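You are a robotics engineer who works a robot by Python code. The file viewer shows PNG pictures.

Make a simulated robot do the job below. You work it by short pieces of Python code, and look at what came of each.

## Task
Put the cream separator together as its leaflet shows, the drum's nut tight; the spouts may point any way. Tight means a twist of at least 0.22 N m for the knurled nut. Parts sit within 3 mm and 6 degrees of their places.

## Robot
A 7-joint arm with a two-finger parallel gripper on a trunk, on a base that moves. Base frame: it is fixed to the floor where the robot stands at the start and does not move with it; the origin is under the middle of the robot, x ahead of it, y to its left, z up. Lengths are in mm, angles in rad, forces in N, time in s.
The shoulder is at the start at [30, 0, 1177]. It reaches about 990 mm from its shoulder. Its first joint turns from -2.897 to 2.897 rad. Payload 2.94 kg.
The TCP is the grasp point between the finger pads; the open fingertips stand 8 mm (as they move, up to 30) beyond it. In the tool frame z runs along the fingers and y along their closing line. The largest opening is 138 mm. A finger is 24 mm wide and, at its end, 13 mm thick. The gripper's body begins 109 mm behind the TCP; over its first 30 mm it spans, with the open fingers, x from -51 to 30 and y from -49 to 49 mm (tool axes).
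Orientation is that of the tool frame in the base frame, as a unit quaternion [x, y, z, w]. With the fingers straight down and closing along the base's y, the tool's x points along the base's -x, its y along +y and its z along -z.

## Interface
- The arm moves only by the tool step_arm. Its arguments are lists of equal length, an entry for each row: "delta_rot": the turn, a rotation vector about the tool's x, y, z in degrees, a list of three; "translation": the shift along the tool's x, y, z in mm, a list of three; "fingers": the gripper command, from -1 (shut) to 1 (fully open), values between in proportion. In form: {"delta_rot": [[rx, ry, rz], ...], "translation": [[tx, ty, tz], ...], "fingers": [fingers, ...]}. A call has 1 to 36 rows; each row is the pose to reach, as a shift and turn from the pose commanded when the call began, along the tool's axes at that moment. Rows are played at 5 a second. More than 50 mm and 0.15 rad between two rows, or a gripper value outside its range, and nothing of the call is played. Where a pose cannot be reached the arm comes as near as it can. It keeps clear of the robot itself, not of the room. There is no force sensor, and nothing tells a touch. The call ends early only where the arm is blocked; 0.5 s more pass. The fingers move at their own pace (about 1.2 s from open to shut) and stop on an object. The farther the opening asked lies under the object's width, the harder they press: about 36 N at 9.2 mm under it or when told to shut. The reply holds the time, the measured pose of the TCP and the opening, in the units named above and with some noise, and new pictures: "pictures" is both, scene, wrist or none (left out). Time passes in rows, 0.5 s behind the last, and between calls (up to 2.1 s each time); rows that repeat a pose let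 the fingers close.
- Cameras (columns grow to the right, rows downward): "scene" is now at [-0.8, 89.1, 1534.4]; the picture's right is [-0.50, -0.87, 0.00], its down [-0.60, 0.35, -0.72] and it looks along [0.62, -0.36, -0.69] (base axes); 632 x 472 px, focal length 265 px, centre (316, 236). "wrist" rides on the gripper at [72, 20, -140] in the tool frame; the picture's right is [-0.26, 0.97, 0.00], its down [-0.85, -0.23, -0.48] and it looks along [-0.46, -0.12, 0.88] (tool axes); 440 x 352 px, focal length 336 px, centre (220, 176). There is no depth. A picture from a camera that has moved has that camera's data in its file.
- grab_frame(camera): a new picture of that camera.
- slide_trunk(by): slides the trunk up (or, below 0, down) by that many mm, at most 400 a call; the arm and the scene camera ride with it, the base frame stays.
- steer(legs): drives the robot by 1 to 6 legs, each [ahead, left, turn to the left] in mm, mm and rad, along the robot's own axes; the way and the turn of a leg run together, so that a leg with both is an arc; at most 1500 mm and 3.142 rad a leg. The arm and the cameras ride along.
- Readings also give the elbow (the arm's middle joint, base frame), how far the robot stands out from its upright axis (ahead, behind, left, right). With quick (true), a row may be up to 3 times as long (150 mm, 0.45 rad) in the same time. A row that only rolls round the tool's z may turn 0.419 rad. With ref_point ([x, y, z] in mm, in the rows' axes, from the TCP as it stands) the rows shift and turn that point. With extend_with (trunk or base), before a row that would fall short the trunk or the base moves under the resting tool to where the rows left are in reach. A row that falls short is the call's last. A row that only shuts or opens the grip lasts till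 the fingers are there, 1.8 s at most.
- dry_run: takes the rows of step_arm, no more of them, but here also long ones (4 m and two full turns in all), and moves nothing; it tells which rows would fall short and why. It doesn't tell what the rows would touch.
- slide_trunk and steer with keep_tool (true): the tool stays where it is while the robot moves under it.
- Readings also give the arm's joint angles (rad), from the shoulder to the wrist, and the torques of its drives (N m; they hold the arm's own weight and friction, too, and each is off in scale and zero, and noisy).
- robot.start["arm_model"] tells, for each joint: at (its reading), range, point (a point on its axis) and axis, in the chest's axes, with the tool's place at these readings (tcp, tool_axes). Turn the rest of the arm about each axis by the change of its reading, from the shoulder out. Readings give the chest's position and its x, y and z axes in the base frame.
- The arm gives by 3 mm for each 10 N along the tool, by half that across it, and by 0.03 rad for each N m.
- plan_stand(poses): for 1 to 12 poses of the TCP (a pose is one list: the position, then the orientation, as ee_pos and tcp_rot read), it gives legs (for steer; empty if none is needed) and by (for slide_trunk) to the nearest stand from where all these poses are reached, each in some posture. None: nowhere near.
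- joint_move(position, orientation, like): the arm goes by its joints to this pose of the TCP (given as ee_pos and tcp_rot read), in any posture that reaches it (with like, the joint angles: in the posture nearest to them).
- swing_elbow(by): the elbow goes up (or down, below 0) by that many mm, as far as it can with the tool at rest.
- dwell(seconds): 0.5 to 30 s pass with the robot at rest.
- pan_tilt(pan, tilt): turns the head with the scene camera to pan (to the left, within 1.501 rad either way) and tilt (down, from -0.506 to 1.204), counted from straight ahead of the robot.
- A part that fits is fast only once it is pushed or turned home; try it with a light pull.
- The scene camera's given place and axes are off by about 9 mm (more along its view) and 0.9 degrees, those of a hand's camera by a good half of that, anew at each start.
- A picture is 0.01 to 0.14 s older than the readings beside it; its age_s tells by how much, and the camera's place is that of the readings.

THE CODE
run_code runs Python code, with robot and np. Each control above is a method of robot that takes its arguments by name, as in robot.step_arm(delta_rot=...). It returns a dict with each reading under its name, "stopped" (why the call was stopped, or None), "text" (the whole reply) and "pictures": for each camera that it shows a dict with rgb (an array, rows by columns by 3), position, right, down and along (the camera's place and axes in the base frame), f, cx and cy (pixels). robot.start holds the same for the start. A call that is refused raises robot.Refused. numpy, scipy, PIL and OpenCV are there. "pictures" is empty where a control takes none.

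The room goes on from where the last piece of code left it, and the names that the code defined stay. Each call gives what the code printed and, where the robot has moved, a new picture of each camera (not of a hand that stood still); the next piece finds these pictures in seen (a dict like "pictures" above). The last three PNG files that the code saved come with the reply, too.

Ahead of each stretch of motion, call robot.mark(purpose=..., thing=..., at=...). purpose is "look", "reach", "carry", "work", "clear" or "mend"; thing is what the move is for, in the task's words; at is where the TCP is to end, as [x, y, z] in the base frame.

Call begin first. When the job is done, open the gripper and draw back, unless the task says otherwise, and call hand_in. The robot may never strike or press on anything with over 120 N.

Request:
begin()

```text
The code runs in /workdir/runs/start0.
time_s: 0.0
ee_pos: [1.0, -441.4, 1107.1]
tcp_rot: [0.0, 1.0, 0.0, 0.0]
grip_width: 138.2
joint angles: [1.442, 0.248, -0.229, 1.834, 0.063, 1.066, -1.693]
joint torques: [0.19, -10.91, -1.19, -7.19, 0.22, 0.15, 0.01]
elbow: [35.3, -118.2, 1519.2]
trunk travel left (down, up): [-398.0, 56.0]
robot x, y, heading: [1.0, -3.0, -0.0]
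stands out: [283.0, 283.0, 283.0, 534.0]
chest position: [-0.8, 0.2, 1177.3]
chest axes: [[1.0, 0.0, 0.0], [0.0, 1.0, 0.0], [0.0, 0.0, 1.0]]
head pan, tilt: [-0.525, 0.763]
at 0 s; pictures: scene, wrist
```

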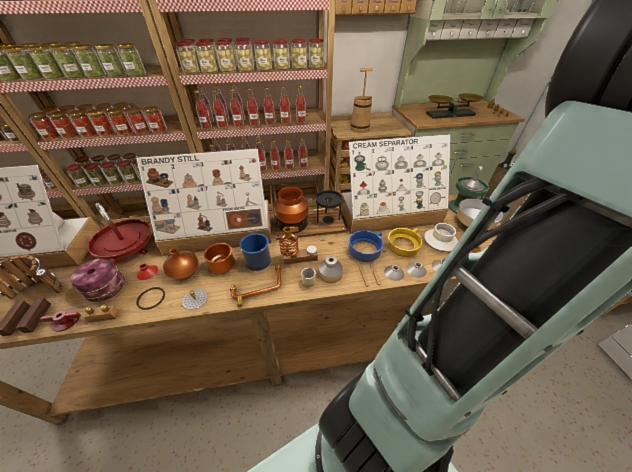

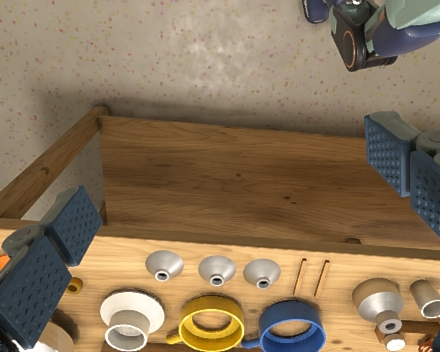

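```python
import numpy as np, json
from PIL import Image
s=robot.start
for k,v in s.items():
    if k!='pictures': print(k, v)
for c,p in s['pictures'].items():
    print(c,{k:v for k,v in p.items() if k!='rgb'}, p['rgb'].shape)
im=Image.fromarray(s['pictures']['scene']['rgb'])
im.crop((320,120,520,300)).resize((1400,1260),Image.LANCZOS).save('a.png')
Image.fromarray(s['pictures']['wrist']['rgb']).resize((1320,1056),Image.LANCZOS).save('b.png')
```

```text
stopped None
text time_s: 0.0
ee_pos: [1.0, -441.4, 1107.1]
tcp_rot: [0.0, 1.0, 0.0, 0.0]
grip_width: 138.2
joint angles: [1.442, 0.248, -0.229, 1.834, 0.063, 1.066, -1.693]
joint torques: [0.19, -10.91, -1.19, -7.19, 0.22, 0.15, 0.01]
elbow: [35.3, -118.2, 1519.2]
trunk travel left (down, up): [-398.0, 56.0]
robot x, y, heading: [1.0, -3.0, -0.0]
stands out: [283.0, 283.0, 283.0, 534.0]
chest position: [-0.8, 0.2, 1177.3]
chest axes: [[1.0, 0.0, 0.0], [0.0, 1.0, 0.0], [0.0, 0.0, 1.0]]
head pan, tilt: [-0.525, 0.763]
time_s 0.0
ee_pos [1.0, -441.4, 1107.1]
tcp_rot [0.0, 1.0, 0.0, 0.0]
grip_width 138.2
joint angles [1.442, 0.248, -0.229, 1.834, 0.063, 1.066, -1.693]
joint torques [0.19, -10.91, -1.19, -7.19, 0.22, 0.15, 0.01]
elbow [35.3, -118.2, 1519.2]
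trunk travel left (down, up) [-398.0, 56.0]
robot x, y, heading [1.0, -3.0, -0.0]
stands out [283.0, 283.0, 283.0, 534.0]
chest position [-0.8, 0.2, 1177.3]
chest axes [[1.0, 0.0, 0.0], [0.0, 1.0, 0.0], [0.0, 0.0, 1.0]]
head pan, tilt [-0.525, 0.763]
arm_model {'at': [1.44094, 0.24731, -0.22794, 1.83399, 0.06318, 1.06709, -1.69245], 'range': [[-2.86234, 2.86234], [-1.46608, 2.05949], [-2.56563, 2.56563], [0.03491, 2.56563], [-2.86234, 2.86234], [-2.00713, 2.00713], [-3.00197, 3.00197]], 'point': [[30.0, 0.0, -140.0], [30.0, 0.0, 0.0], [33.4, -26.2, 104.7], [37.9, -120.4, 340.9], [26.2, -234.4, 316.7], [0.8, -441.3, 201.9], [0.8, -441.3, 131.9]], 'axis': [[0.0, 0.0, -1.0], [0.9916, 0.1295, 0.0], [0.0317, -0.2428, 0.9696], [0.9943, -0.091, -0.0553], [-0.1064, -0.8694, -0.4826], [0.9926, -0.1214, 0.0], [0.0, 0.0, -1.0]], 'slides': [False, False, False, False, False, False, False], 'tcp': [0.8, -441.3, -70.1], 'tool_axes': [[-1.0, 0.0001, 0.0], [0.0001, 1.0, 0.0], [0.0, 0.0, -1.0]]}
scene {'position': array([-8.0000e-01,  8.9100e+01,  1.5344e+03]), 'right': array([-0.5017, -0.8651,  0.    ]), 'down': array([-0.5981,  0.3469, -0.7225]), 'along': array([ 0.625 , -0.3624, -0.6914]), 'f': 264.8, 'cx': 316.0, 'cy': 236.0, 'age_s': 0.039} (472, 632, 3)
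wrist {'position': array([ -72.4, -421.8, 1248.3]), 'right': array([ 0.2605,  0.9655, -0.002 ]), 'down': array([ 0.85  , -0.2283,  0.4748]), 'along': array([ 0.4579, -0.1254, -0.8801]), 'f': 335.6, 'cx': 220.0, 'cy': 176.0, 'age_s': 0.02} (352, 440, 3)
at 0 s; pictures: a.png, b.png
```

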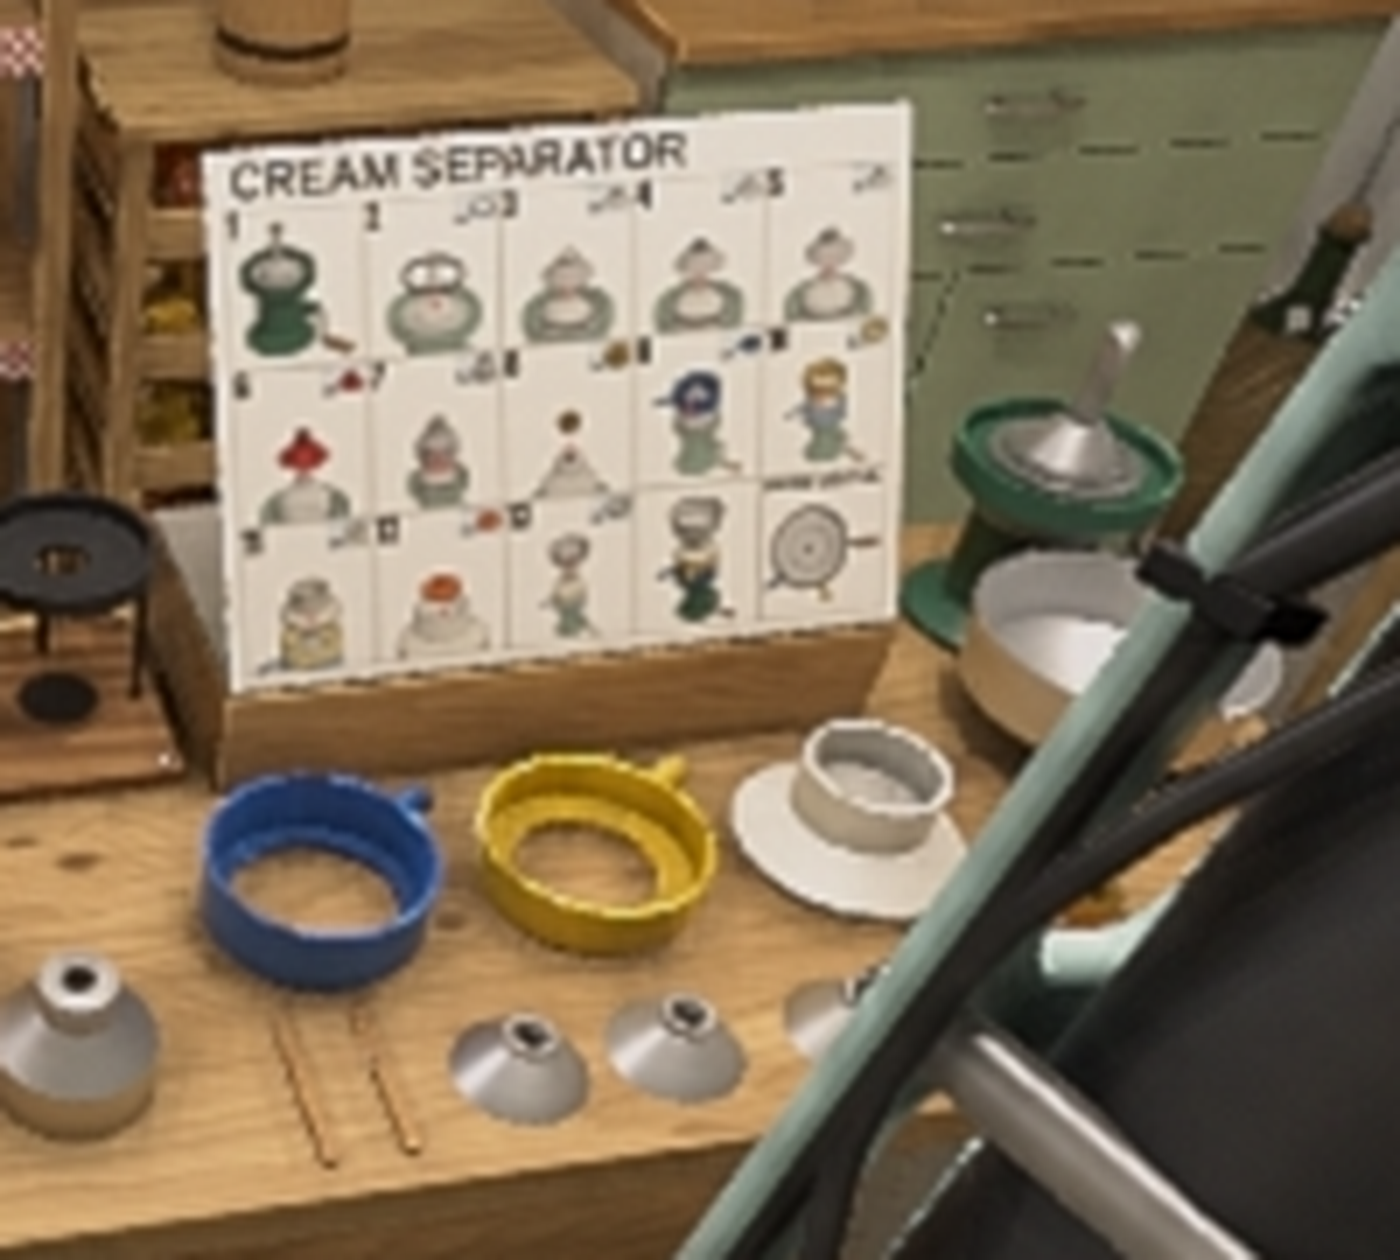

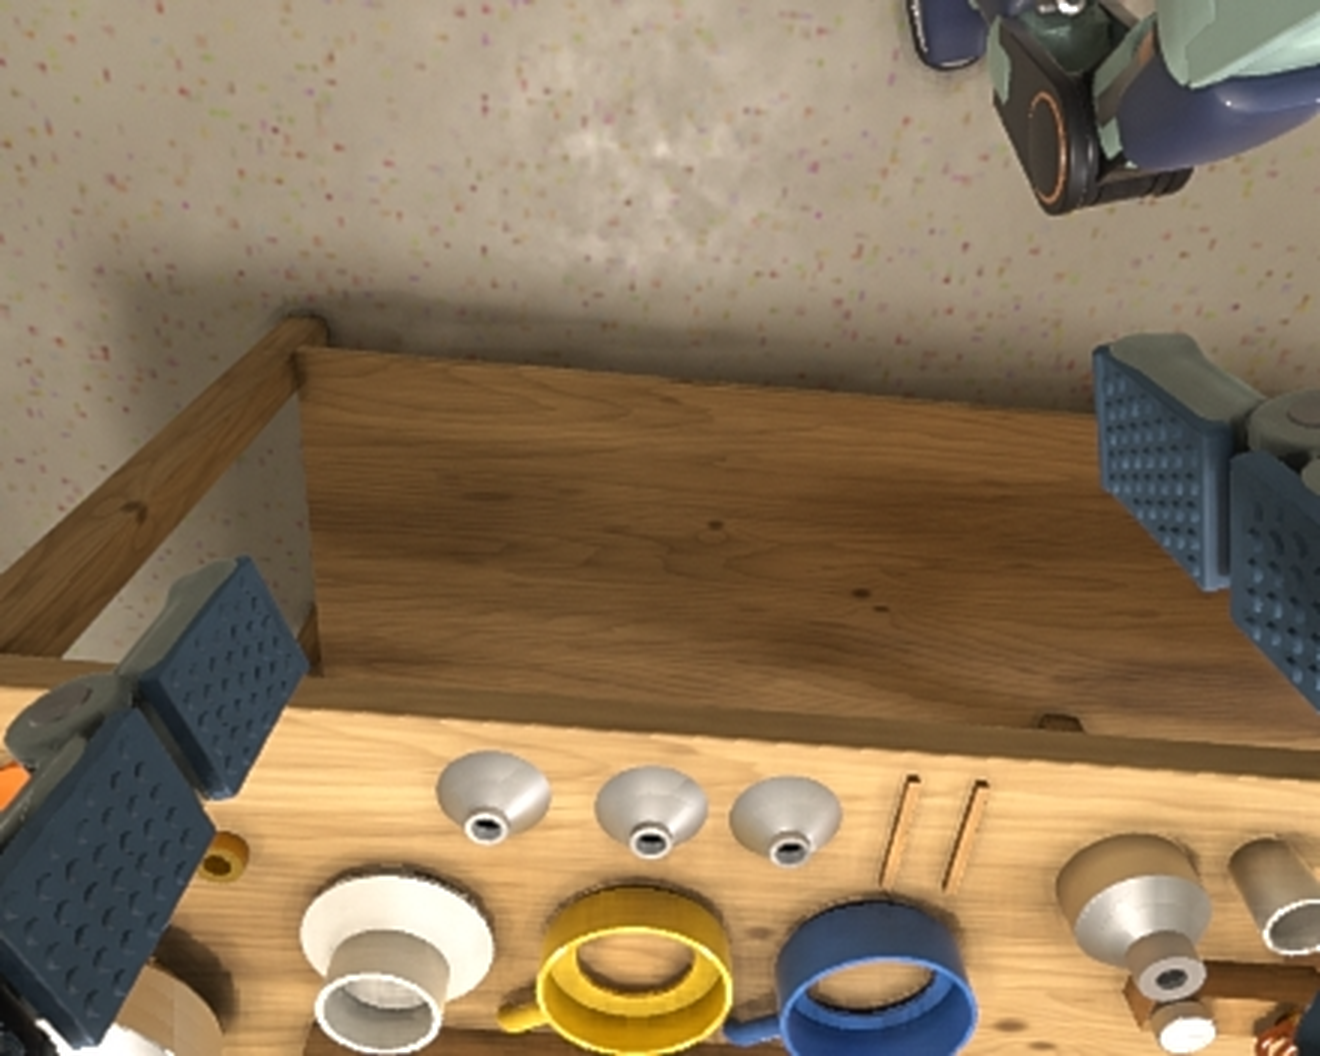

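```python
from scipy.spatial.transform import Rotation as R
import cv2
def ray(p,u,v):
    d=np.array(p['along'])+np.array(p['right'])*(u-p['cx'])/p['f']+np.array(p['down'])*(v-p['cy'])/p['f']
    return np.array(p['position'],float), d/np.linalg.norm(d)
def onz(p,u,v,z):
    o,d=ray(p,u,v); return o+d*(z-o[2])/d[2]
def proj(p,X):
    X=np.asarray(X,float)-np.array(p['position'])
    z=X@np.array(p['along'])
    return np.stack([p['cx']+p['f']*(X@np.array(p['right']))/z, p['cy']+p['f']*(X@np.array(p['down']))/z],-1)
def tri(obs):
    A=np.zeros((3,3));b=np.zeros(3)
    for p,u,v in obs:
        o,d=ray(p,u,v);M=np.eye(3)-np.outer(d,d);A+=M;b+=M@o
    X=np.linalg.solve(A,b)
    return X,[np.round(proj(p,X)-[u,v],1) for p,u,v in obs]
def crop(p,box,sc,name,grid=None):
    im=Image.fromarray(p['rgb']).crop(box)
    im=im.resize((int(im.width*sc),int(im.height*sc)),Image.BICUBIC)
    if grid:
        from PIL import ImageDraw
        d=ImageDraw.Draw(im)
        for x in range((box[0]//grid+1)*grid,box[2],grid):
            d.line([((x-box[0])*sc,0),((x-box[0])*sc,10)],fill=(255,0,0)); d.text(((x-box[0])*sc+2,10),str(x),fill=(255,0,0))
        for y in range((box[1]//grid+1)*grid,box[3],grid):
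            d.line([(0,(y-box[1])*sc),(10,(y-box[1])*sc)],fill=(255,0,0)); d.text((12,(y-box[1])*sc-4),str(y),fill=(255,0,0))
    im.save(name); return im
S0=s['pictures']['scene'];W0=s['pictures']['wrist']
def a(x,y): return (320+x/7,120+y/7)
def b(x,y): return (x/3,y/3)
for n,pa,pb in [('disc1 top',(530,1033),(790,850)),('disc2 top',(685,1013),(650,841)),('hood top',(78,978),(1170,977)),('stick1',(330,1163),(982,783)),('stick2',(413,1150),(913,778)),('white top',(877,767),(379,1011))]:
    print(n,tri([(S0,*a(*pa)),(W0,*b(*pb))]))
crop(S0,(0,130,340,350),4,'a.png',20)
```

```text
disc1 top (array([ 383.19940834, -462.9164883 ,  805.1628177 ]), [array([ 0.2, -1.9]), array([ 1.1, -3.8])])
disc2 top (array([ 353.21705685, -541.1862724 ,  805.83883658]), [array([ 0.3, -2.1]), array([ 1.4, -4.1])])
hood top (array([ 500.31678498, -262.92518907,  845.79316751]), [array([ 0.2, -1.9]), array([ 0.7, -3.7])])
stick1 (array([ 386.14268052, -341.16568249,  777.26448166]), [array([ 0. , -2.3]), array([ 1. , -4.3])])
stick2 (array([ 370.94780428, -381.30410716,  777.97408311]), [array([ 0.1, -2.2]), array([ 1. , -4.2])])
white top (array([ 403.49296549, -722.84584902,  851.33655498]), [array([ 0.5, -1.4]), array([ 1.6, -3. ])])
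at 0 s; pictures: a.png
```

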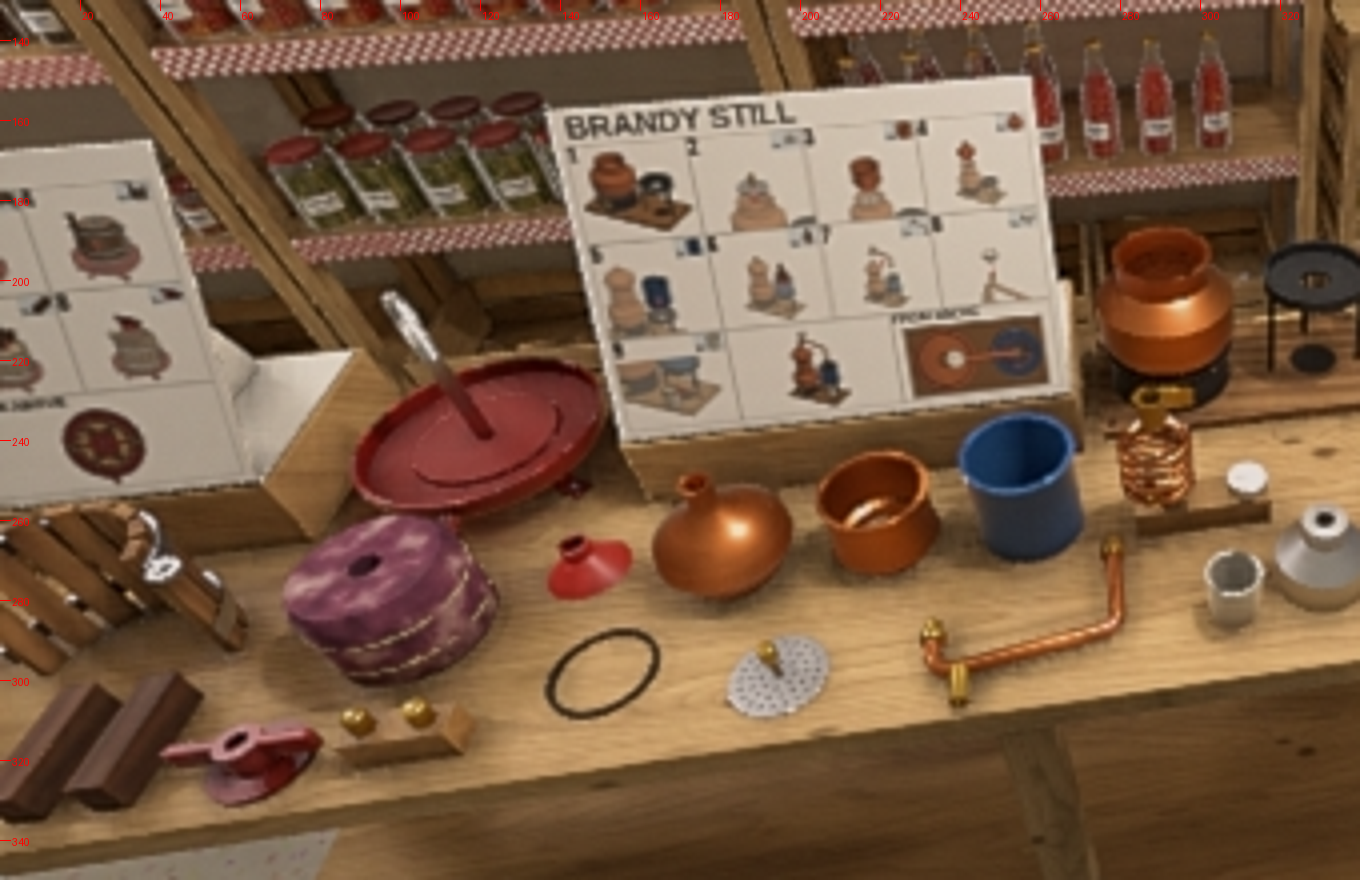

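```python
zt=770
def c(x,y): return (x/4,130+y/4)
for n,uv,z in [('edge L',c(0,850),zt),('edge M',c(700,760),zt),('edge R',c(1360,665),zt),('edge R2',a(900,1105),zt),('ring',c(603,673),zt+2),('red',c(590,570),zt+5),('hood',a(75,1070),zt),('blue',a(320,905),zt),('yellow',a(597,878),zt),('white',a(855,845),zt),('green base',a(960,600),zt),('bowl',a(1110,690),zt),('leaflet bl',a(222,785),zt),('leaflet br',a(870,720),zt),('tableleg',(277,383),0)]:
    print(n,np.round(onz(S0,*uv,z)))
for n,uv,z in [('edge',b(300,708),zt),('edge',b(1300,778),zt),('nut',b(222,857),zt+10),('orange',b(0,790),zt+10),('leg',b(305,325),0),('d3',b(493,795),zt)]:
    print(n,np.round(onz(W0,*uv,z)))
Image.fromarray(S0['rgb']).resize((1264,944),Image.BICUBIC).save('a.png')
```

```text
edge L [765. 719. 770.]
edge M [582. 262. 770.]
edge R [ 395. -234.  770.]
edge R2 [ 264. -614.  770.]
ring [705. 318. 772.]
red [827. 316. 775.]
hood [ 495. -260.  770.]
blue [ 525. -444.  770.]
yellow [ 462. -595.  770.]
white [ 407. -745.  770.]
green base [ 534. -995.  770.]
bowl [ 422. -999.  770.]
leaflet bl [ 635. -454.  770.]
leaflet br [ 479. -842.  770.]
tableleg [514.  30.   0.]
edge [ 239. -730.  770.]
edge [ 450. -151.  770.]
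nut [ 330. -823.  780.]
orange [ 243. -929.  780.]
leg [ 177. -959.    0.]
d3 [ 334. -641.  770.]
at 0 s; pictures: a.png
```

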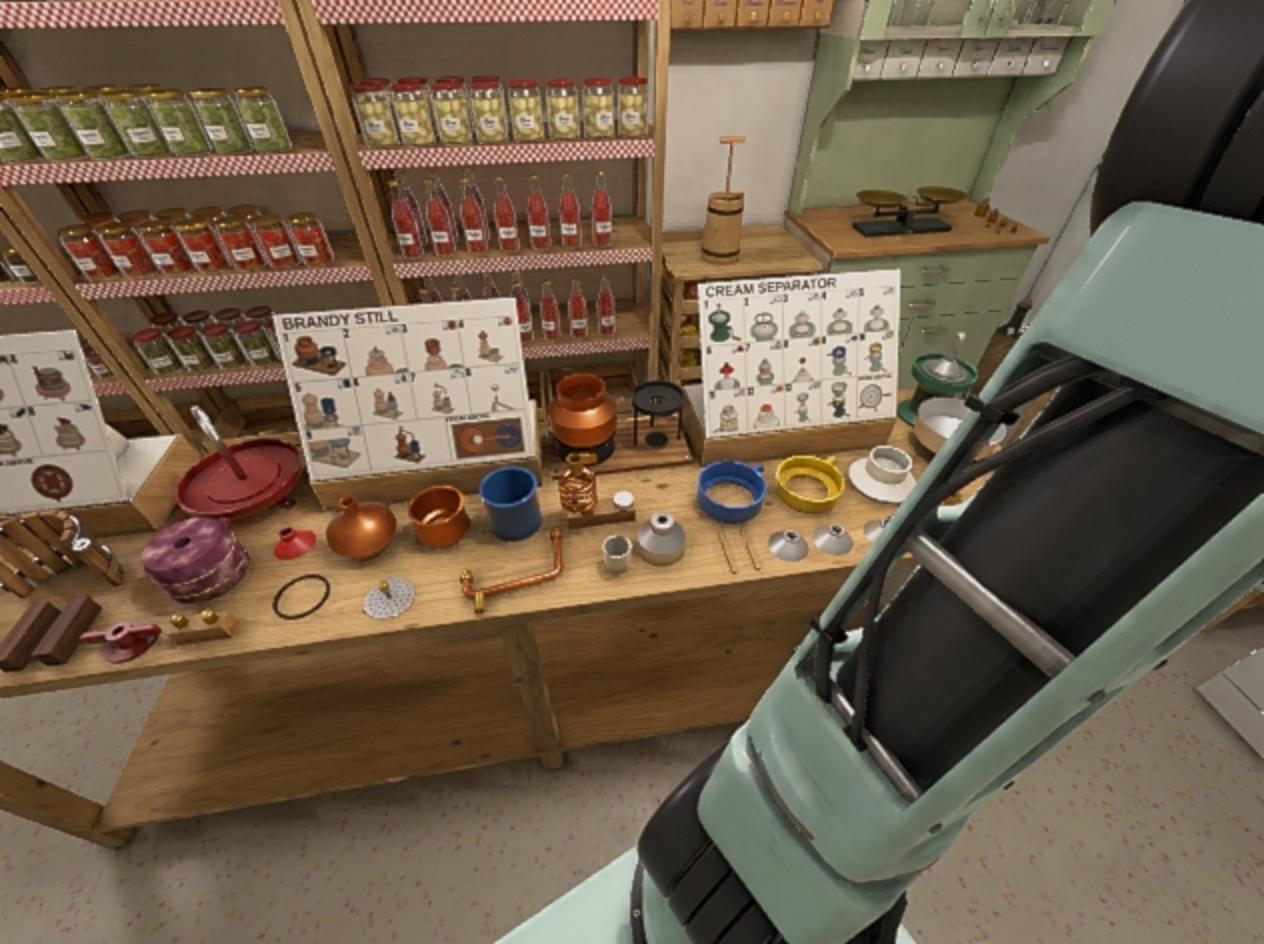

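```python
TH=-0.355
Nn=np.array([np.cos(TH),np.sin(TH),0]);Tt=np.array([-np.sin(TH),np.cos(TH),0])
def nt(X): X=np.asarray(X,float); return np.round(np.array([X@Nn,X@Tt,X[2]]),1)
def W(n,t,z=0): return Nn*n+Tt*t+np.array([0,0,z])
last=s
def leg_to(x,y,h,cur=None):
    x0,y0,h0=cur if cur is not None else last['robot x, y, heading']
    d=np.array([x-x0,y-y0]); c_,s_=np.cos(h0),np.sin(h0)
    d=np.array([c_*d[0]+s_*d[1],-s_*d[0]+c_*d[1]]); th=h-h0
    if abs(th)>1e-4:
        V=np.array([[np.sin(th)/th,-(1-np.cos(th))/th],[(1-np.cos(th))/th,np.sin(th)/th]])
        d=np.linalg.solve(V,d)
    return [float(d[0]),float(d[1]),float(th)]
P=W(100,-620)
leg=leg_to(P[0],P[1],TH);print(P,leg)
tcp=P+R.from_euler('z',TH).apply([0,-438,1107])
robot.mark(purpose='look',thing='cream separator and its leaflet',at=[float(v) for v in tcp])
last=robot.steer(legs=[leg]);print(last['text'])
last=robot.pan_tilt(pan=0.0,tilt=0.75);print(last['text'])
S1=last['pictures']['scene']
Image.fromarray(S1['rgb']).resize((1264,944),Image.BICUBIC).save('a.png')
```

```text
[-121.74137756 -616.09985959    0.        ] [-12.624396639796066, -628.4340633661199, -0.355]
time_s: 5.9
ee_pos: [-268.9, -1015.0, 1107.1]
tcp_rot: [0.174, 0.985, 0.0, 0.0]
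grip_width: 138.2
joint angles: [1.442, 0.248, -0.229, 1.834, 0.063, 1.068, -1.693]
joint torques: [0.68, -11.39, -1.32, -7.15, 0.19, 0.03, 0.04]
elbow: [-122.6, -722.9, 1516.5]
trunk travel left (down, up): [-398.0, 56.0]
robot x, y, heading: [-114.2, -597.6, -0.347]
stands out: [283.0, 283.0, 283.0, 534.0]
chest position: [-117.7, -599.1, 1177.5]
chest axes: [[0.9398, -0.3418, 0.0001], [0.3418, 0.9398, -0.0002], [0.0, 0.0002, 1.0]]
head pan, tilt: [-0.525, 0.763]
time_s: 7.2
ee_pos: [-269.0, -1015.2, 1107.0]
tcp_rot: [0.174, 0.985, 0.0, 0.0]
grip_width: 138.2
joint angles: [1.442, 0.248, -0.229, 1.834, 0.063, 1.066, -1.693]
joint torques: [0.0, -11.16, -1.27, -7.27, 0.21, 0.11, 0.0]
elbow: [-122.6, -722.9, 1516.5]
trunk travel left (down, up): [-398.0, 56.0]
robot x, y, heading: [-114.2, -597.7, -0.347]
stands out: [283.0, 283.0, 283.0, 534.0]
chest position: [-117.7, -599.4, 1177.5]
chest axes: [[0.9398, -0.3418, 0.0], [0.3418, 0.9398, 0.0], [0.0, 0.0, 1.0]]
head pan, tilt: [0.0, 0.749]
at 7 s; pictures: scene, wrist, a.png
```

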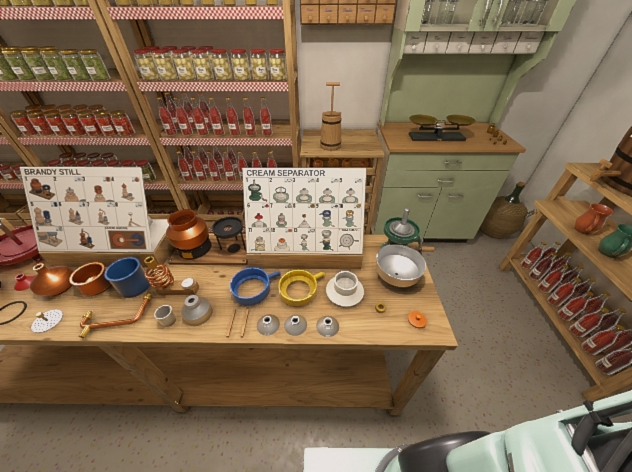

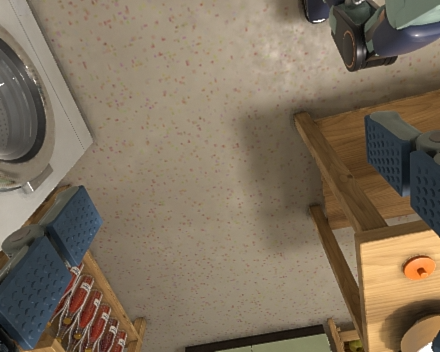

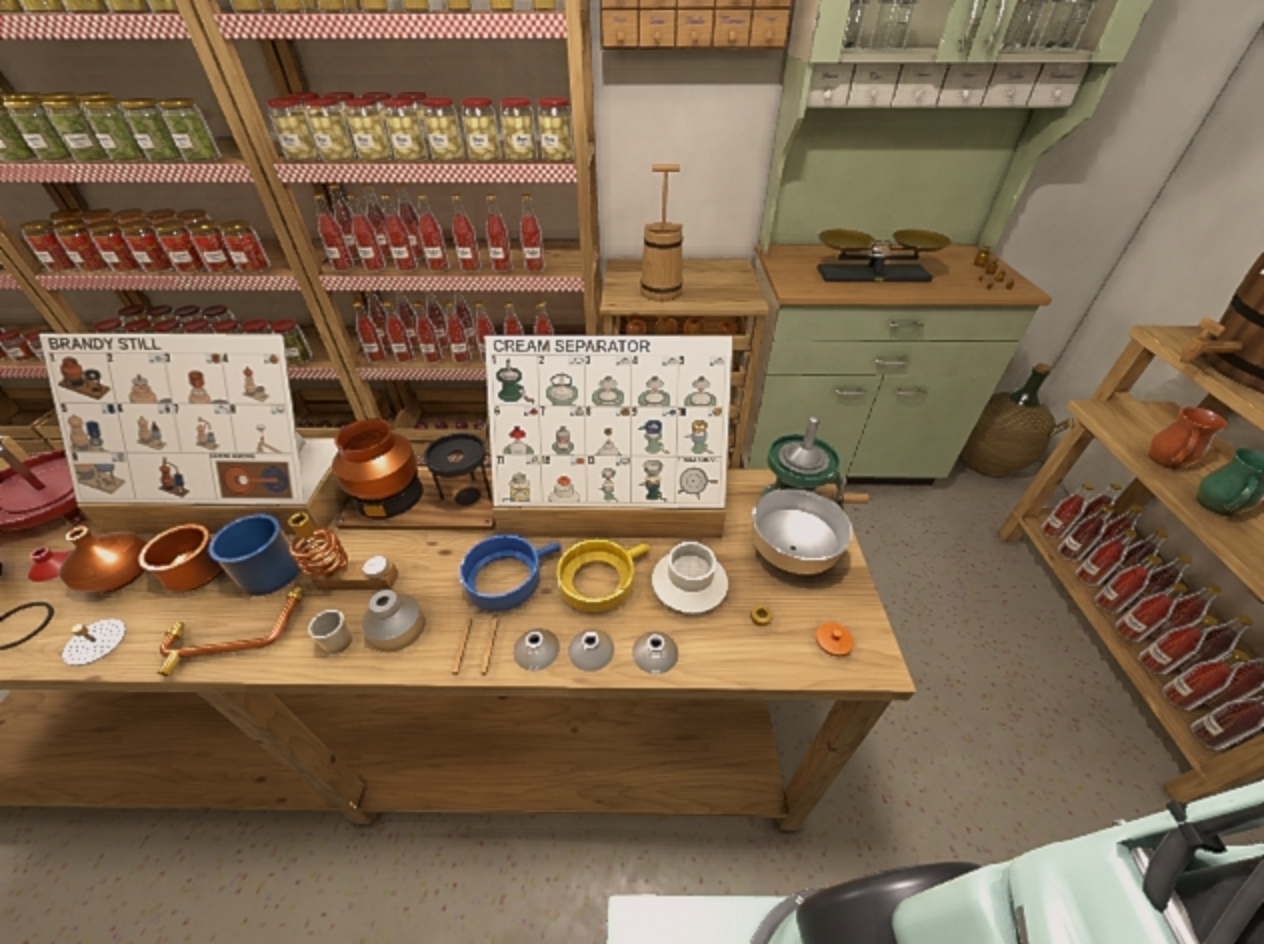

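```python
def grab(cam,n=1):
    ps=[robot.grab_frame(camera=cam)['pictures'][cam] for i in range(n)]
    p=dict(ps[-1]); p['rgb']=np.clip(np.mean([q['rgb'].astype(float) for q in ps],0)+0.5,0,255).astype(np.uint8)
    for k in ('position','right','down','along'): p[k]=np.mean([q[k] for q in ps],0)
    return p
S1=grab('scene',8); W1=grab('wrist',4)
print({k:v for k,v in S1.items() if k!='rgb'})
crop(S1,(238,162,372,260),10,'a.png')
crop(S1,(310,200,460,350),8,'b.png',10)
crop(S1,(145,255,345,350),7,'c.png',10)
```

```text
{'position': array([ -60.6, -476.8, 1535.8]), 'right': array([-0.341 , -0.9401,  0.    ]), 'down': array([-0.64  ,  0.2322, -0.7324]), 'along': array([ 0.6885, -0.2498, -0.6808]), 'f': 264.8, 'cx': 316.0, 'cy': 236.0, 'age_s': 0.022}
at 7 s; pictures: a.png, b.png, c.png
```

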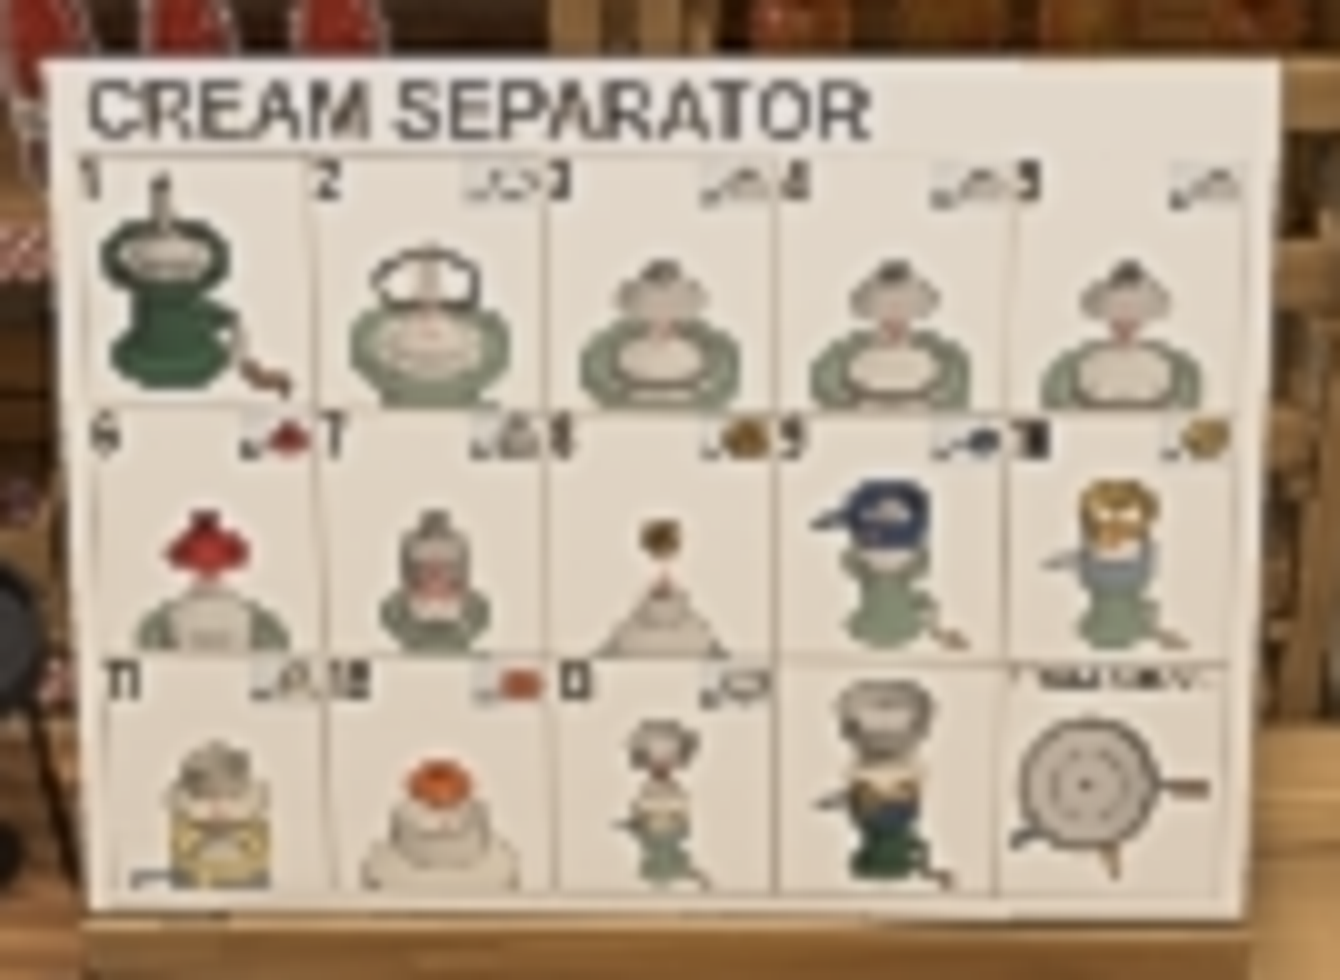

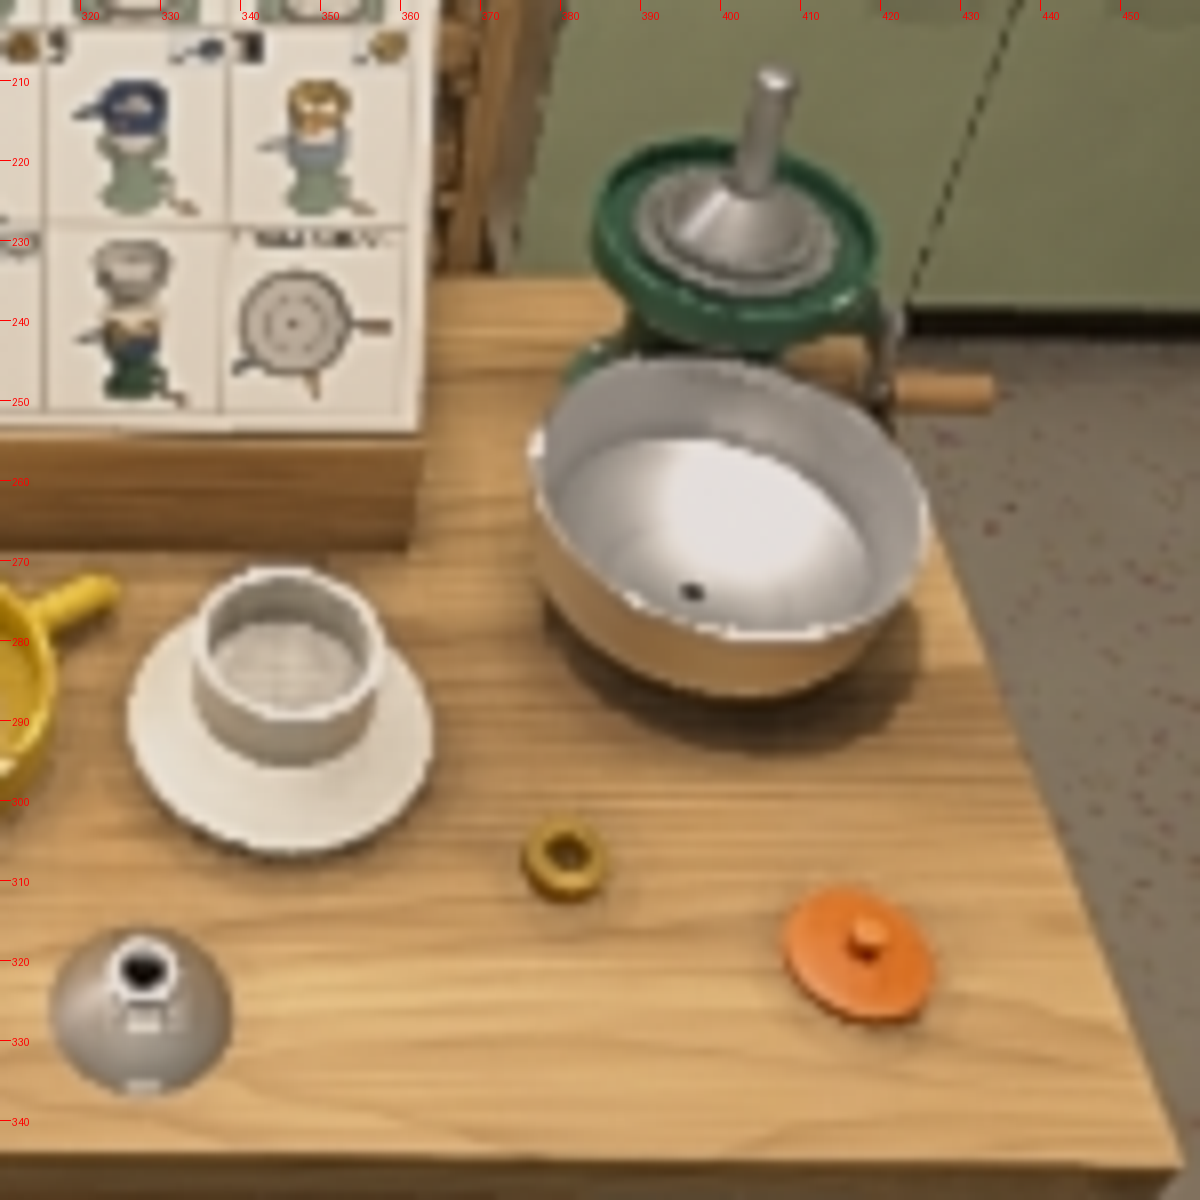

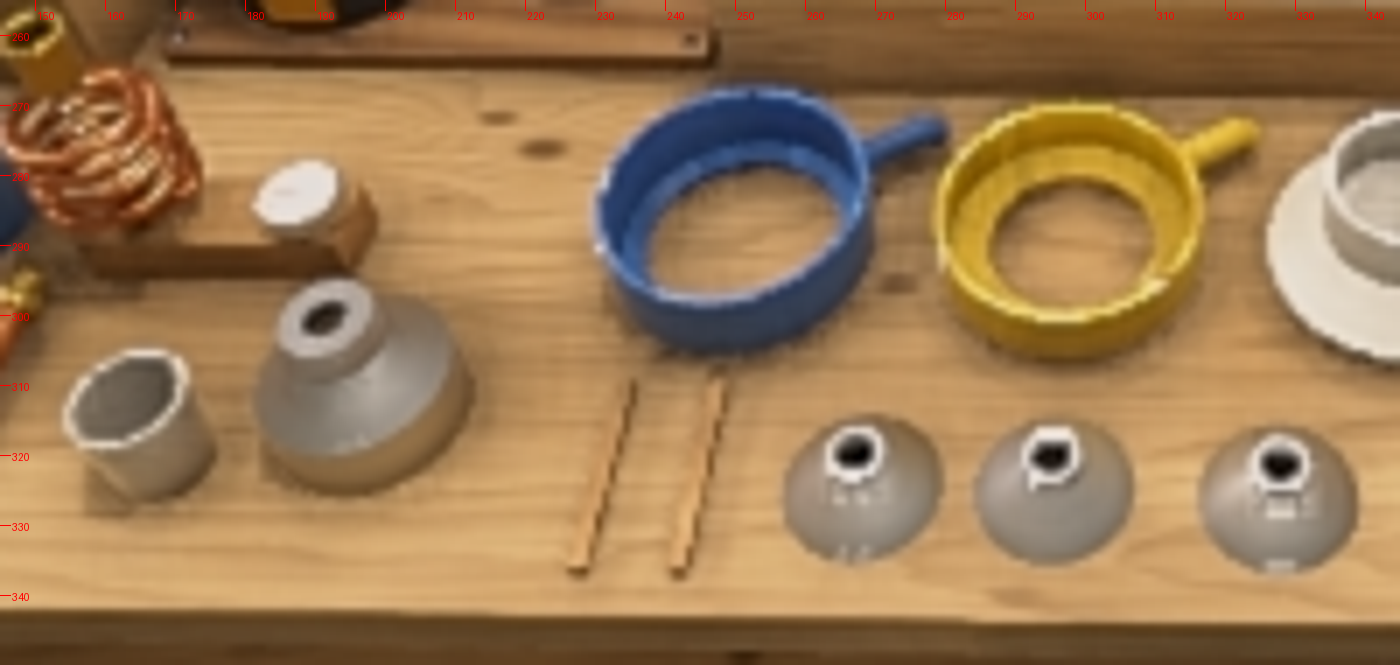

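```python
def b1(x,y): return (310+x/8,200+y/8)
def c1(x,y): return (145+x/7,255+y/7)
pts={'d1':[(S0,*a(530,1033)),(S1,*c1(853,453))],
'd2':[(S0,*a(685,1013)),(S1,*c1(1051,455))],
'hood':[(S0,*a(78,978)),(S1,*c1(324,317))],
'st1':[(S0,*a(330,1163)),(S1,*c1(577,572))],
'st2':[(S0,*a(413,1150)),(S1,*c1(679,574))],
'white':[(S0,*a(877,767)),(S1,*b1(288,643))],
'spindle':[(S0,*a(1125,333)),(S1,*b1(776,78))],
'green':[(S0,*a(1068,455)),(S1,*b1(735,228))],
'blue':[(S0,*a(322,850)),(S1,*c1(732,195))],
'yellow':[(S0,*a(597,836)),(S1,*c1(1070,212))],
'leaf tl':[(S0,*a(203,153)),(S1,238+4.2,162+6.2)],
'leaf tr':[(S0,*a(910,102)),(S1,238+128,162+6.2)],
'leaf bl':[(S0,*a(232,690)),(S1,238+9.2,162+91)],
'leaf br':[(S0,*a(895,620)),(S1,238+124.5,162+91.8)],
'knot':[(S0,*a(447,918)),(S1,*c1(897,283))],
'knot2':[(S0,*a(77,860)),(S1,*c1(541,149))],
}
for k,o in pts.items():
    X,e=tri(o);print(k,np.round(X),nt(X),e)
crop(W1,(330,200,440,352),7,'a.png',10)
```

```text
d1 [ 394. -478.  777.] [ 535.4 -311.5  777.2] [array([-0.2, -0.6]), array([0.1, 0.7])]
d2 [ 364. -562.  774.] [ 536.8 -400.   774. ] [array([-0.3, -0.5]), array([0.1, 0.7])]
hood [ 512. -270.  823.] [574.4 -75.1 823.1] [array([-0.2, -0.6]), array([0.1, 0.7])]
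st1 [ 395. -351.  749.] [ 492.5 -192.2  749.4] [array([-0.3, -0.6]), array([0.1, 0.8])]
st2 [ 380. -394.  749.] [ 492.8 -237.   748.8] [array([-0.2, -0.5]), array([0.1, 0.6])]
white [ 424. -761.  814.] [ 662.3 -566.4  813.6] [array([-0.2, -0.6]), array([0.2, 0.7])]
spindle [  531. -1034.   964.] [ 857.8 -785.   964.3] [array([-0.1, -0.7]), array([0.1, 0.9])]
green [  531. -1036.   876.] [ 858.4 -786.6  876.1] [array([-0.2, -0.6]), array([0.2, 0.7])]
blue [ 540. -452.  798.] [ 663.6 -236.1  798. ] [array([-0.1, -0.2]), array([0. , 0.2])]
yellow [ 481. -607.  785.] [ 662.  -401.9  785.2] [array([-0.2, -0.5]), array([0.1, 0.7])]
leaf tl [ 794. -519. 1090.] [ 925.2 -211.  1089.7] [array([-0. , -0.2]), array([0.1, 0.3])]
leaf tr [ 645. -913. 1091.] [ 922.5 -632.2 1091. ] [array([-0. , -0.6]), array([0.1, 0.7])]
leaf bl [ 653. -468.  828.] [ 774.7 -211.5  828.1] [array([-0.1, -0.4]), array([0.1, 0.4])]
leaf br [ 503. -862.  829.] [ 771.  -633.6  829.1] [array([-0.2, -0.6]), array([0.2, 0.8])]
knot [ 499. -519.  746.] [ 648.  -313.5  745.5] [array([-0.1, -0.3]), array([0.1, 0.4])]
knot2 [ 647. -359.  745.] [ 731.6 -111.5  745.4] [array([-0.1, -0.4]), array([0.1, 0.5])]
at 7 s; pictures: a.png
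```

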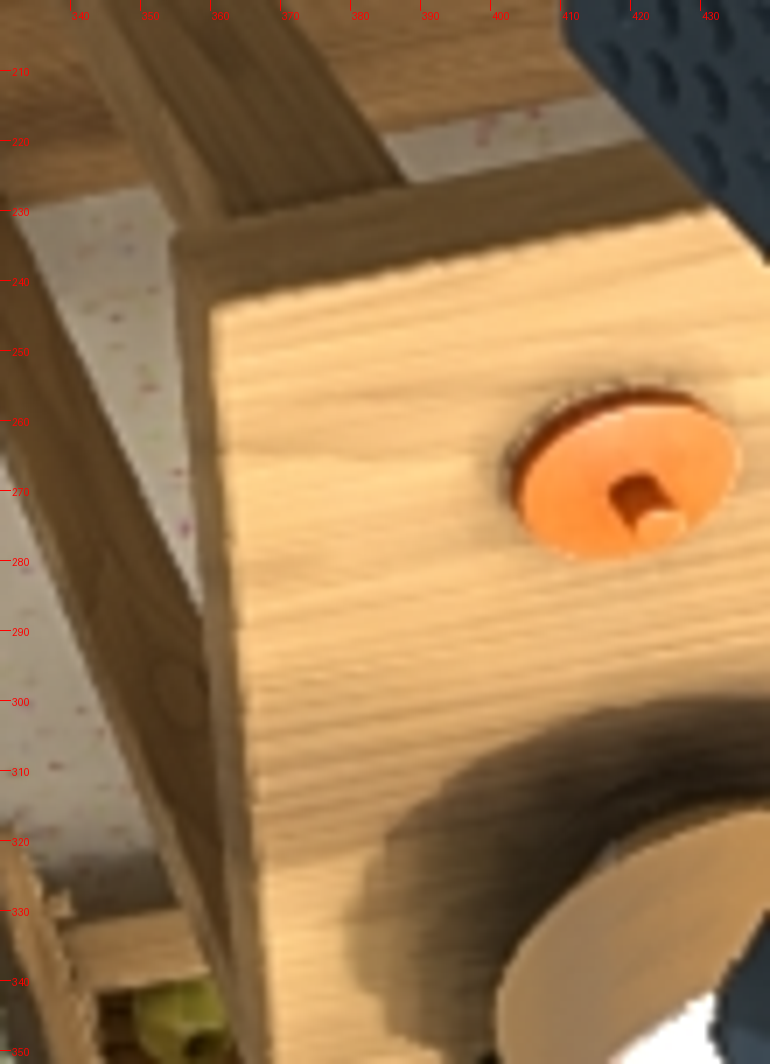

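```python
from scipy.optimize import least_squares
S0['cam']='scene';S1['cam']='scene';W0['cam']='wrist';W1['cam']='wrist'
CAL={'scene':np.zeros(6),'wrist':np.zeros(6)}
def fix(p,cal=None):
    c_=(CAL if cal is None else cal)[p['cam']]
    M=np.stack([p['right'],p['down'],p['along']],1).astype(float)
    U,_,Vt=np.linalg.svd(M);M=U@Vt
    M2=M@R.from_rotvec(np.radians(c_[:3])).as_matrix()
    q=dict(p);q['position']=np.array(p['position'])+M@c_[3:];q['right'],q['down'],q['along']=M2.T
    return q
def w1(x,y): return (330+x/7,200+y/7)
pts['d1'].append((W0,*b(790,850)));pts['d2'].append((W0,*b(650,841)));pts['hood'].append((W0,*b(1170,977)))
pts['st1'].append((W0,*b(982,785)));pts['st2'].append((W0,*b(913,780)));pts['white'].append((W0,*b(379,1011)))
pts['knot'].append((W0,*b(758,932)));pts['knot2'].append((W0,*b(1011,1025)))
pts['yellow'].append((W0,*b(635,992)))
pts['d3']=[(S1,*c1(1279,464)),(W0,*b(487,827))]
pts['nut']=[(S1,*b1(568,853)),(W0,*b(219,864))]
pts['corner']=[(S1,*b1(1185,1166)),(W1,*w1(210,310))]
pts['knob']=[(S1,*b1(869,932)),(W1,*w1(661,524))]
def ba(pts,plane=('knot','knot2','corner'),verbose=True):
    keys=list(pts);X0=np.array([tri([(fix(p),u,v) for p,u,v in pts[k]])[0] for k in keys])
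    def f(x):
        cal={'scene':x[:6],'wrist':x[6:12]};X=x[13:].reshape(-1,3);r=[];cache={}
        for k,Xk in zip(keys,X):
            for p,u,v in pts[k]:
                if id(p) not in cache: cache[id(p)]=fix(p,cal)
                r+=list((proj(cache[id(p)],Xk)-[u,v])/0.4)
            if k in plane: r.append((Xk[2]-x[12])/0.5)
        r+=list(x[:6]/[.6,.6,.6,5,5,8])+list(x[6:12]/[.35,.35,.35,3,3,4.5])
        return np.array(r)
    o=least_squares(f,np.r_[CAL['scene'],CAL['wrist'],750,X0.ravel()],loss='soft_l1')
    sd=np.sqrt(np.diag(np.linalg.inv(o.jac.T@o.jac)))
    CAL['scene']=o.x[:6];CAL['wrist']=o.x[6:12]
    print('cal',np.round(o.x[:13],2),'\nsd',np.round(sd[:13],2),'cost',o.cost)
    X=o.x[13:].reshape(-1,3)
    if verbose:
        for k,Xk in zip(keys,X): print(k,nt(Xk),[list(np.round(proj(fix(p),Xk)-[u,v],1)) for p,u,v in pts[k]])
    return dict(zip(keys,X)),o.x[12]
np.set_printoptions(suppress=True,linewidth=160,legacy='1.25')
PX,zt=ba(pts)
```

```text
cal [  0.7   -0.39  -0.17  -5.3   -4.27   3.6   -0.06  -0.26   0.1   -1.98  -1.25   0.02 755.52] 
sd [0.28 0.27 0.1  4.76 4.96 4.24 0.23 0.28 0.15 3.1  2.96 3.91 4.72] cost 8.763070038996673
d1 [ 549.4 -301.5  786. ] [[-0.1, 0.2], [0.1, 0.2], [-0.0, 0.2]]
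d2 [ 551.4 -389.7  784.1] [[0.0, -0.0], [0.1, -0.0], [0.0, -0.0]]
hood [585.8 -65.5 833.2] [[-0.1, 0.1], [0.1, 0.2], [-0.0, 0.1]]
st1 [ 505.2 -182.7  762.3] [[0.1, -0.4], [-0.3, -0.1], [-0.1, -0.2]]
st2 [ 505.4 -227.   761.9] [[0.1, -0.2], [-0.4, -0.3], [-0.1, -0.2]]
white [ 677.7 -555.   823.6] [[-0.1, 0.0], [0.1, 0.1], [0.0, 0.1]]
spindle [ 873.7 -772.5  975.4] [[-0.1, -0.2], [0.0, 0.2]]
green [ 874.4 -773.4  887.9] [[-0.0, -0.1], [0.0, 0.1]]
blue [ 676.1 -225.4  809.3] [[0.1, 0.4], [-0.0, -0.3]]
yellow [ 674.2 -389.6  799.8] [[0.1, -0.3], [-0.4, -0.1], [-0.1, -0.2]]
leaf tl [ 934.4 -198.8 1102.5] [[0.0, 0.2], [-0.0, -0.2]]
leaf tr [ 936.8 -620.1 1102.3] [[-0.0, -0.1], [0.0, 0.1]]
leaf bl [ 786.3 -200.2  840.9] [[0.0, 0.1], [-0.0, -0.1]]
leaf br [ 786.1 -621.   840.8] [[-0.0, -0.1], [0.0, 0.1]]
knot [ 662.2 -303.6  755.5] [[0.2, 0.3], [0.3, 0.0], [0.2, 0.2]]
knot2 [ 745.1 -100.2  755.6] [[-0.3, 0.3], [0.2, 0.1], [-0.0, 0.1]]
d3 [ 546.7 -491.7  786.4] [[0.1, 0.0], [0.0, 0.0]]
nut [ 611.1 -669.7  771.6] [[-0.1, -0.0], [-0.0, -0.0]]
corner [ 489.  -883.7  755.5] [[0.0, -0.1], [-0.0, -0.1]]
knob [ 569.5 -780.2  781.7] [[-0.0, 0.1], [-0.0, 0.1]]
at 7 s; pictures: none, as the robot has not moved
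```

```python
from PIL import ImageDraw
def circ(C,r,n=72,axis=None):
    t=np.linspace(0,2*np.pi,n+1)
    P=np.stack([r*np.cos(t),r*np.sin(t),0*t],1)
    if axis is not None: P=R.align_vectors([axis],[[0,0,1]])[0].apply(P)
    return np.asarray(C)+P
def over(p,box,sc,circles,name=None,grid=10,pts_=()):
    im=crop(p,box,sc,'tmp.jpg',grid);d=ImageDraw.Draw(im);q=fix(p)
    for c_ in circles:
        uv=(proj(q,circ(c_[0],c_[1]))-box[:2])*sc
        for k in range(0,len(uv)-1,2): d.line([tuple(uv[k]),tuple(uv[k+1])],fill=c_[2] if len(c_)>2 else (0,255,255),width=1)
    for X in pts_:
        u,v=(proj(q,X)-box[:2])*sc; d.line([(u-6,v),(u+6,v)],fill=(255,0,255)); d.line([(u,v-6),(u,v+6)],fill=(255,0,255))
    if name: im.save(name)
    return im
def fitc(obs,z=None,xy=None,r=None):
    # obs: list of (pic,[(u,v)..]) on a level circle
    def un(x):
        x=list(x);C=np.zeros(3)
        C[:2]=xy if xy is not None else [x.pop(0),x.pop(0)]
        C[2]=z if z is not None else x.pop(0)
        return C,(r if r is not None else x.pop(0))
    qs=[(fix(p),np.array(uv,float)) for p,uv in obs]
    def f(x):
        C,rr=un(x);o=[]
        for q,uv in qs:
            cu=proj(q,circ(C,rr,360));A=cu[:-1];B=cu[1:]-A
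            for w in uv:
                k=np.argmin(((A+B/2-w)**2).sum(1));o.append(((w-A[k])[0]*B[k][1]-(w-A[k])[1]*B[k][0])/np.linalg.norm(B[k]))
        return np.array(o)
    z0=z if z is not None else 800
    if z is None and len(qs)>1: z0=tri([(q,*uv.mean(0)) for q,uv in qs])[0][2]
    if z is None and xy is not None:
        o_,d_=ray(qs[0][0],*qs[0][1].mean(0)); z0=o_[2]+d_[2]*((np.array(xy)-o_[:2])@d_[:2])/(d_[:2]@d_[:2])
    P=np.array([onz(qs[0][0],u,v,z0) for u,v in qs[0][1]]);c0=P.mean(0)
    x0=([] if xy is not None else list(c0[:2]))+([] if z is not None else [z0])+([] if r is not None else [np.linalg.norm(P-c0,axis=1).mean()])
    o=least_squares(f,x0,diff_step=1e-5,x_scale=1.0);C,rr=un(o.x)
    return C,rr,np.sqrt(np.mean(o.fun**2))
def show(n,res): print(n,nt(res[0]),'D',round(2*res[1],1),'rms',round(res[2],2)); return res
ringf=show('ring',fitc([(S0,[c(*q) for q in [(549,690),(575,715),(620,704),(657,662),(630,632),(585,644)]])],z=zt+3))
redf=show('red',fitc([(S0,[c(*q) for q in [(546,582),(565,599),(600,592),(633,555),(615,539)]])],z=zt+1))
show('disc3',fitc([(S1,[b1(*q) for q in [(48,1012),(140,1095),(233,1015),(140,926),(75,1070),(208,1070)]])],z=zt+1))
show('disc3 top',fitc([(S1,[b1(*q) for q in [(111,970),(143,937),(176,970),(143,1002)]])],z=786))
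show('nut',fitc([(S1,[b1(*q) for q in [(527,853),(568,818),(608,853),(568,888)]])],z=771))
show('float',fitc([(S1,[b1(*q) for q in [(785,940),(845,888),(935,970),(875,1020)]]),(W1,[w1(*q) for q in [(514,490),(600,562),(742,455),(650,401)]])]))
show('white base',fitc([(S1,[b1(*q) for q in [(127,712),(290,852),(433,738),(180,812),(395,815),(175,628),(400,650)]])],z=zt+8))
show('white top',fitc([(S1,[b1(*q) for q in [(193,640),(283,566),(385,648),(295,721)]])],z=823))
show('green rim',fitc([(S1,[b1(*q) for q in [(592,222),(710,139),(879,250),(760,315),(650,290),(820,170)]])],z=888))
show('drum base',fitc([(S1,[b1(*q) for q in [(636,218),(836,243),(750,290),(715,165)]])],z=888))
show('bowl rim',fitc([(S1,[b1(*q) for q in [(529,455),(670,353),(929,525),(780,641),(620,595),(840,410)]])],z=850))
show('blue',fitc([(S1,[c1(*q) for q in [(595,215),(750,87),(870,175),(705,305)]])],z=803))
show('yellow',fitc([(S1,[c1(*q) for q in [(937,213),(1072,101),(1204,208),(1067,324)]])],z=799))
show('hood top',fitc([(S1,[c1(*q) for q in [(276,328),(335,279),(375,308),(315,358)]])],z=833))
show('hood base',fitc([(S1,[c1(*q) for q in [(260,450),(340,494),(430,462),(473,385)]])],z=zt))
print('red top',nt(onz(fix(S0),*c(573,543),zt+36)))
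crop(S0,(125,255,175,320),16,'a.png',5)
crop(S1,(0,262,50,335),16,'b.png',5)
```

```text
ring [580.6 564.9 758.5] D 84.4 rms 0.08
red [706.5 612.3 756.5] D 73.9 rms 0.08
disc3 [ 547.5 -491.6  756.5] D 73.4 rms 0.07
disc3 top [ 547.5 -492.1  786. ] D 26.4 rms 0.19
nut [ 611.7 -669.8  771. ] D 33.8 rms 0.02
float [ 570.3 -780.9  765.4] D 59.4 rms 0.17
white base [ 683.8 -556.1  763.5] D 135.6 rms 0.15
white top [ 679.6 -555.1  823. ] D 81.5 rms 0.1
green rim [ 878.1 -772.8  888. ] D 131.3 rms 0.24
drum base [ 876.7 -773.8  888. ] D 91.3 rms 0.05
bowl rim [ 744.1 -747.6  850. ] D 167.6 rms 0.42
blue [ 682.6 -224.1  803. ] D 133.8 rms 0.05
yellow [ 677.5 -391.   799. ] D 133.1 rms 0.29
hood top [586.2 -65.9 833. ] D 41.8 rms 0.01
hood base [591.6 -59.4 755.5] D 97.5 rms 0.26
red top [707.3 612.8 791.5]
at 7 s; pictures: a.png, b.png
```

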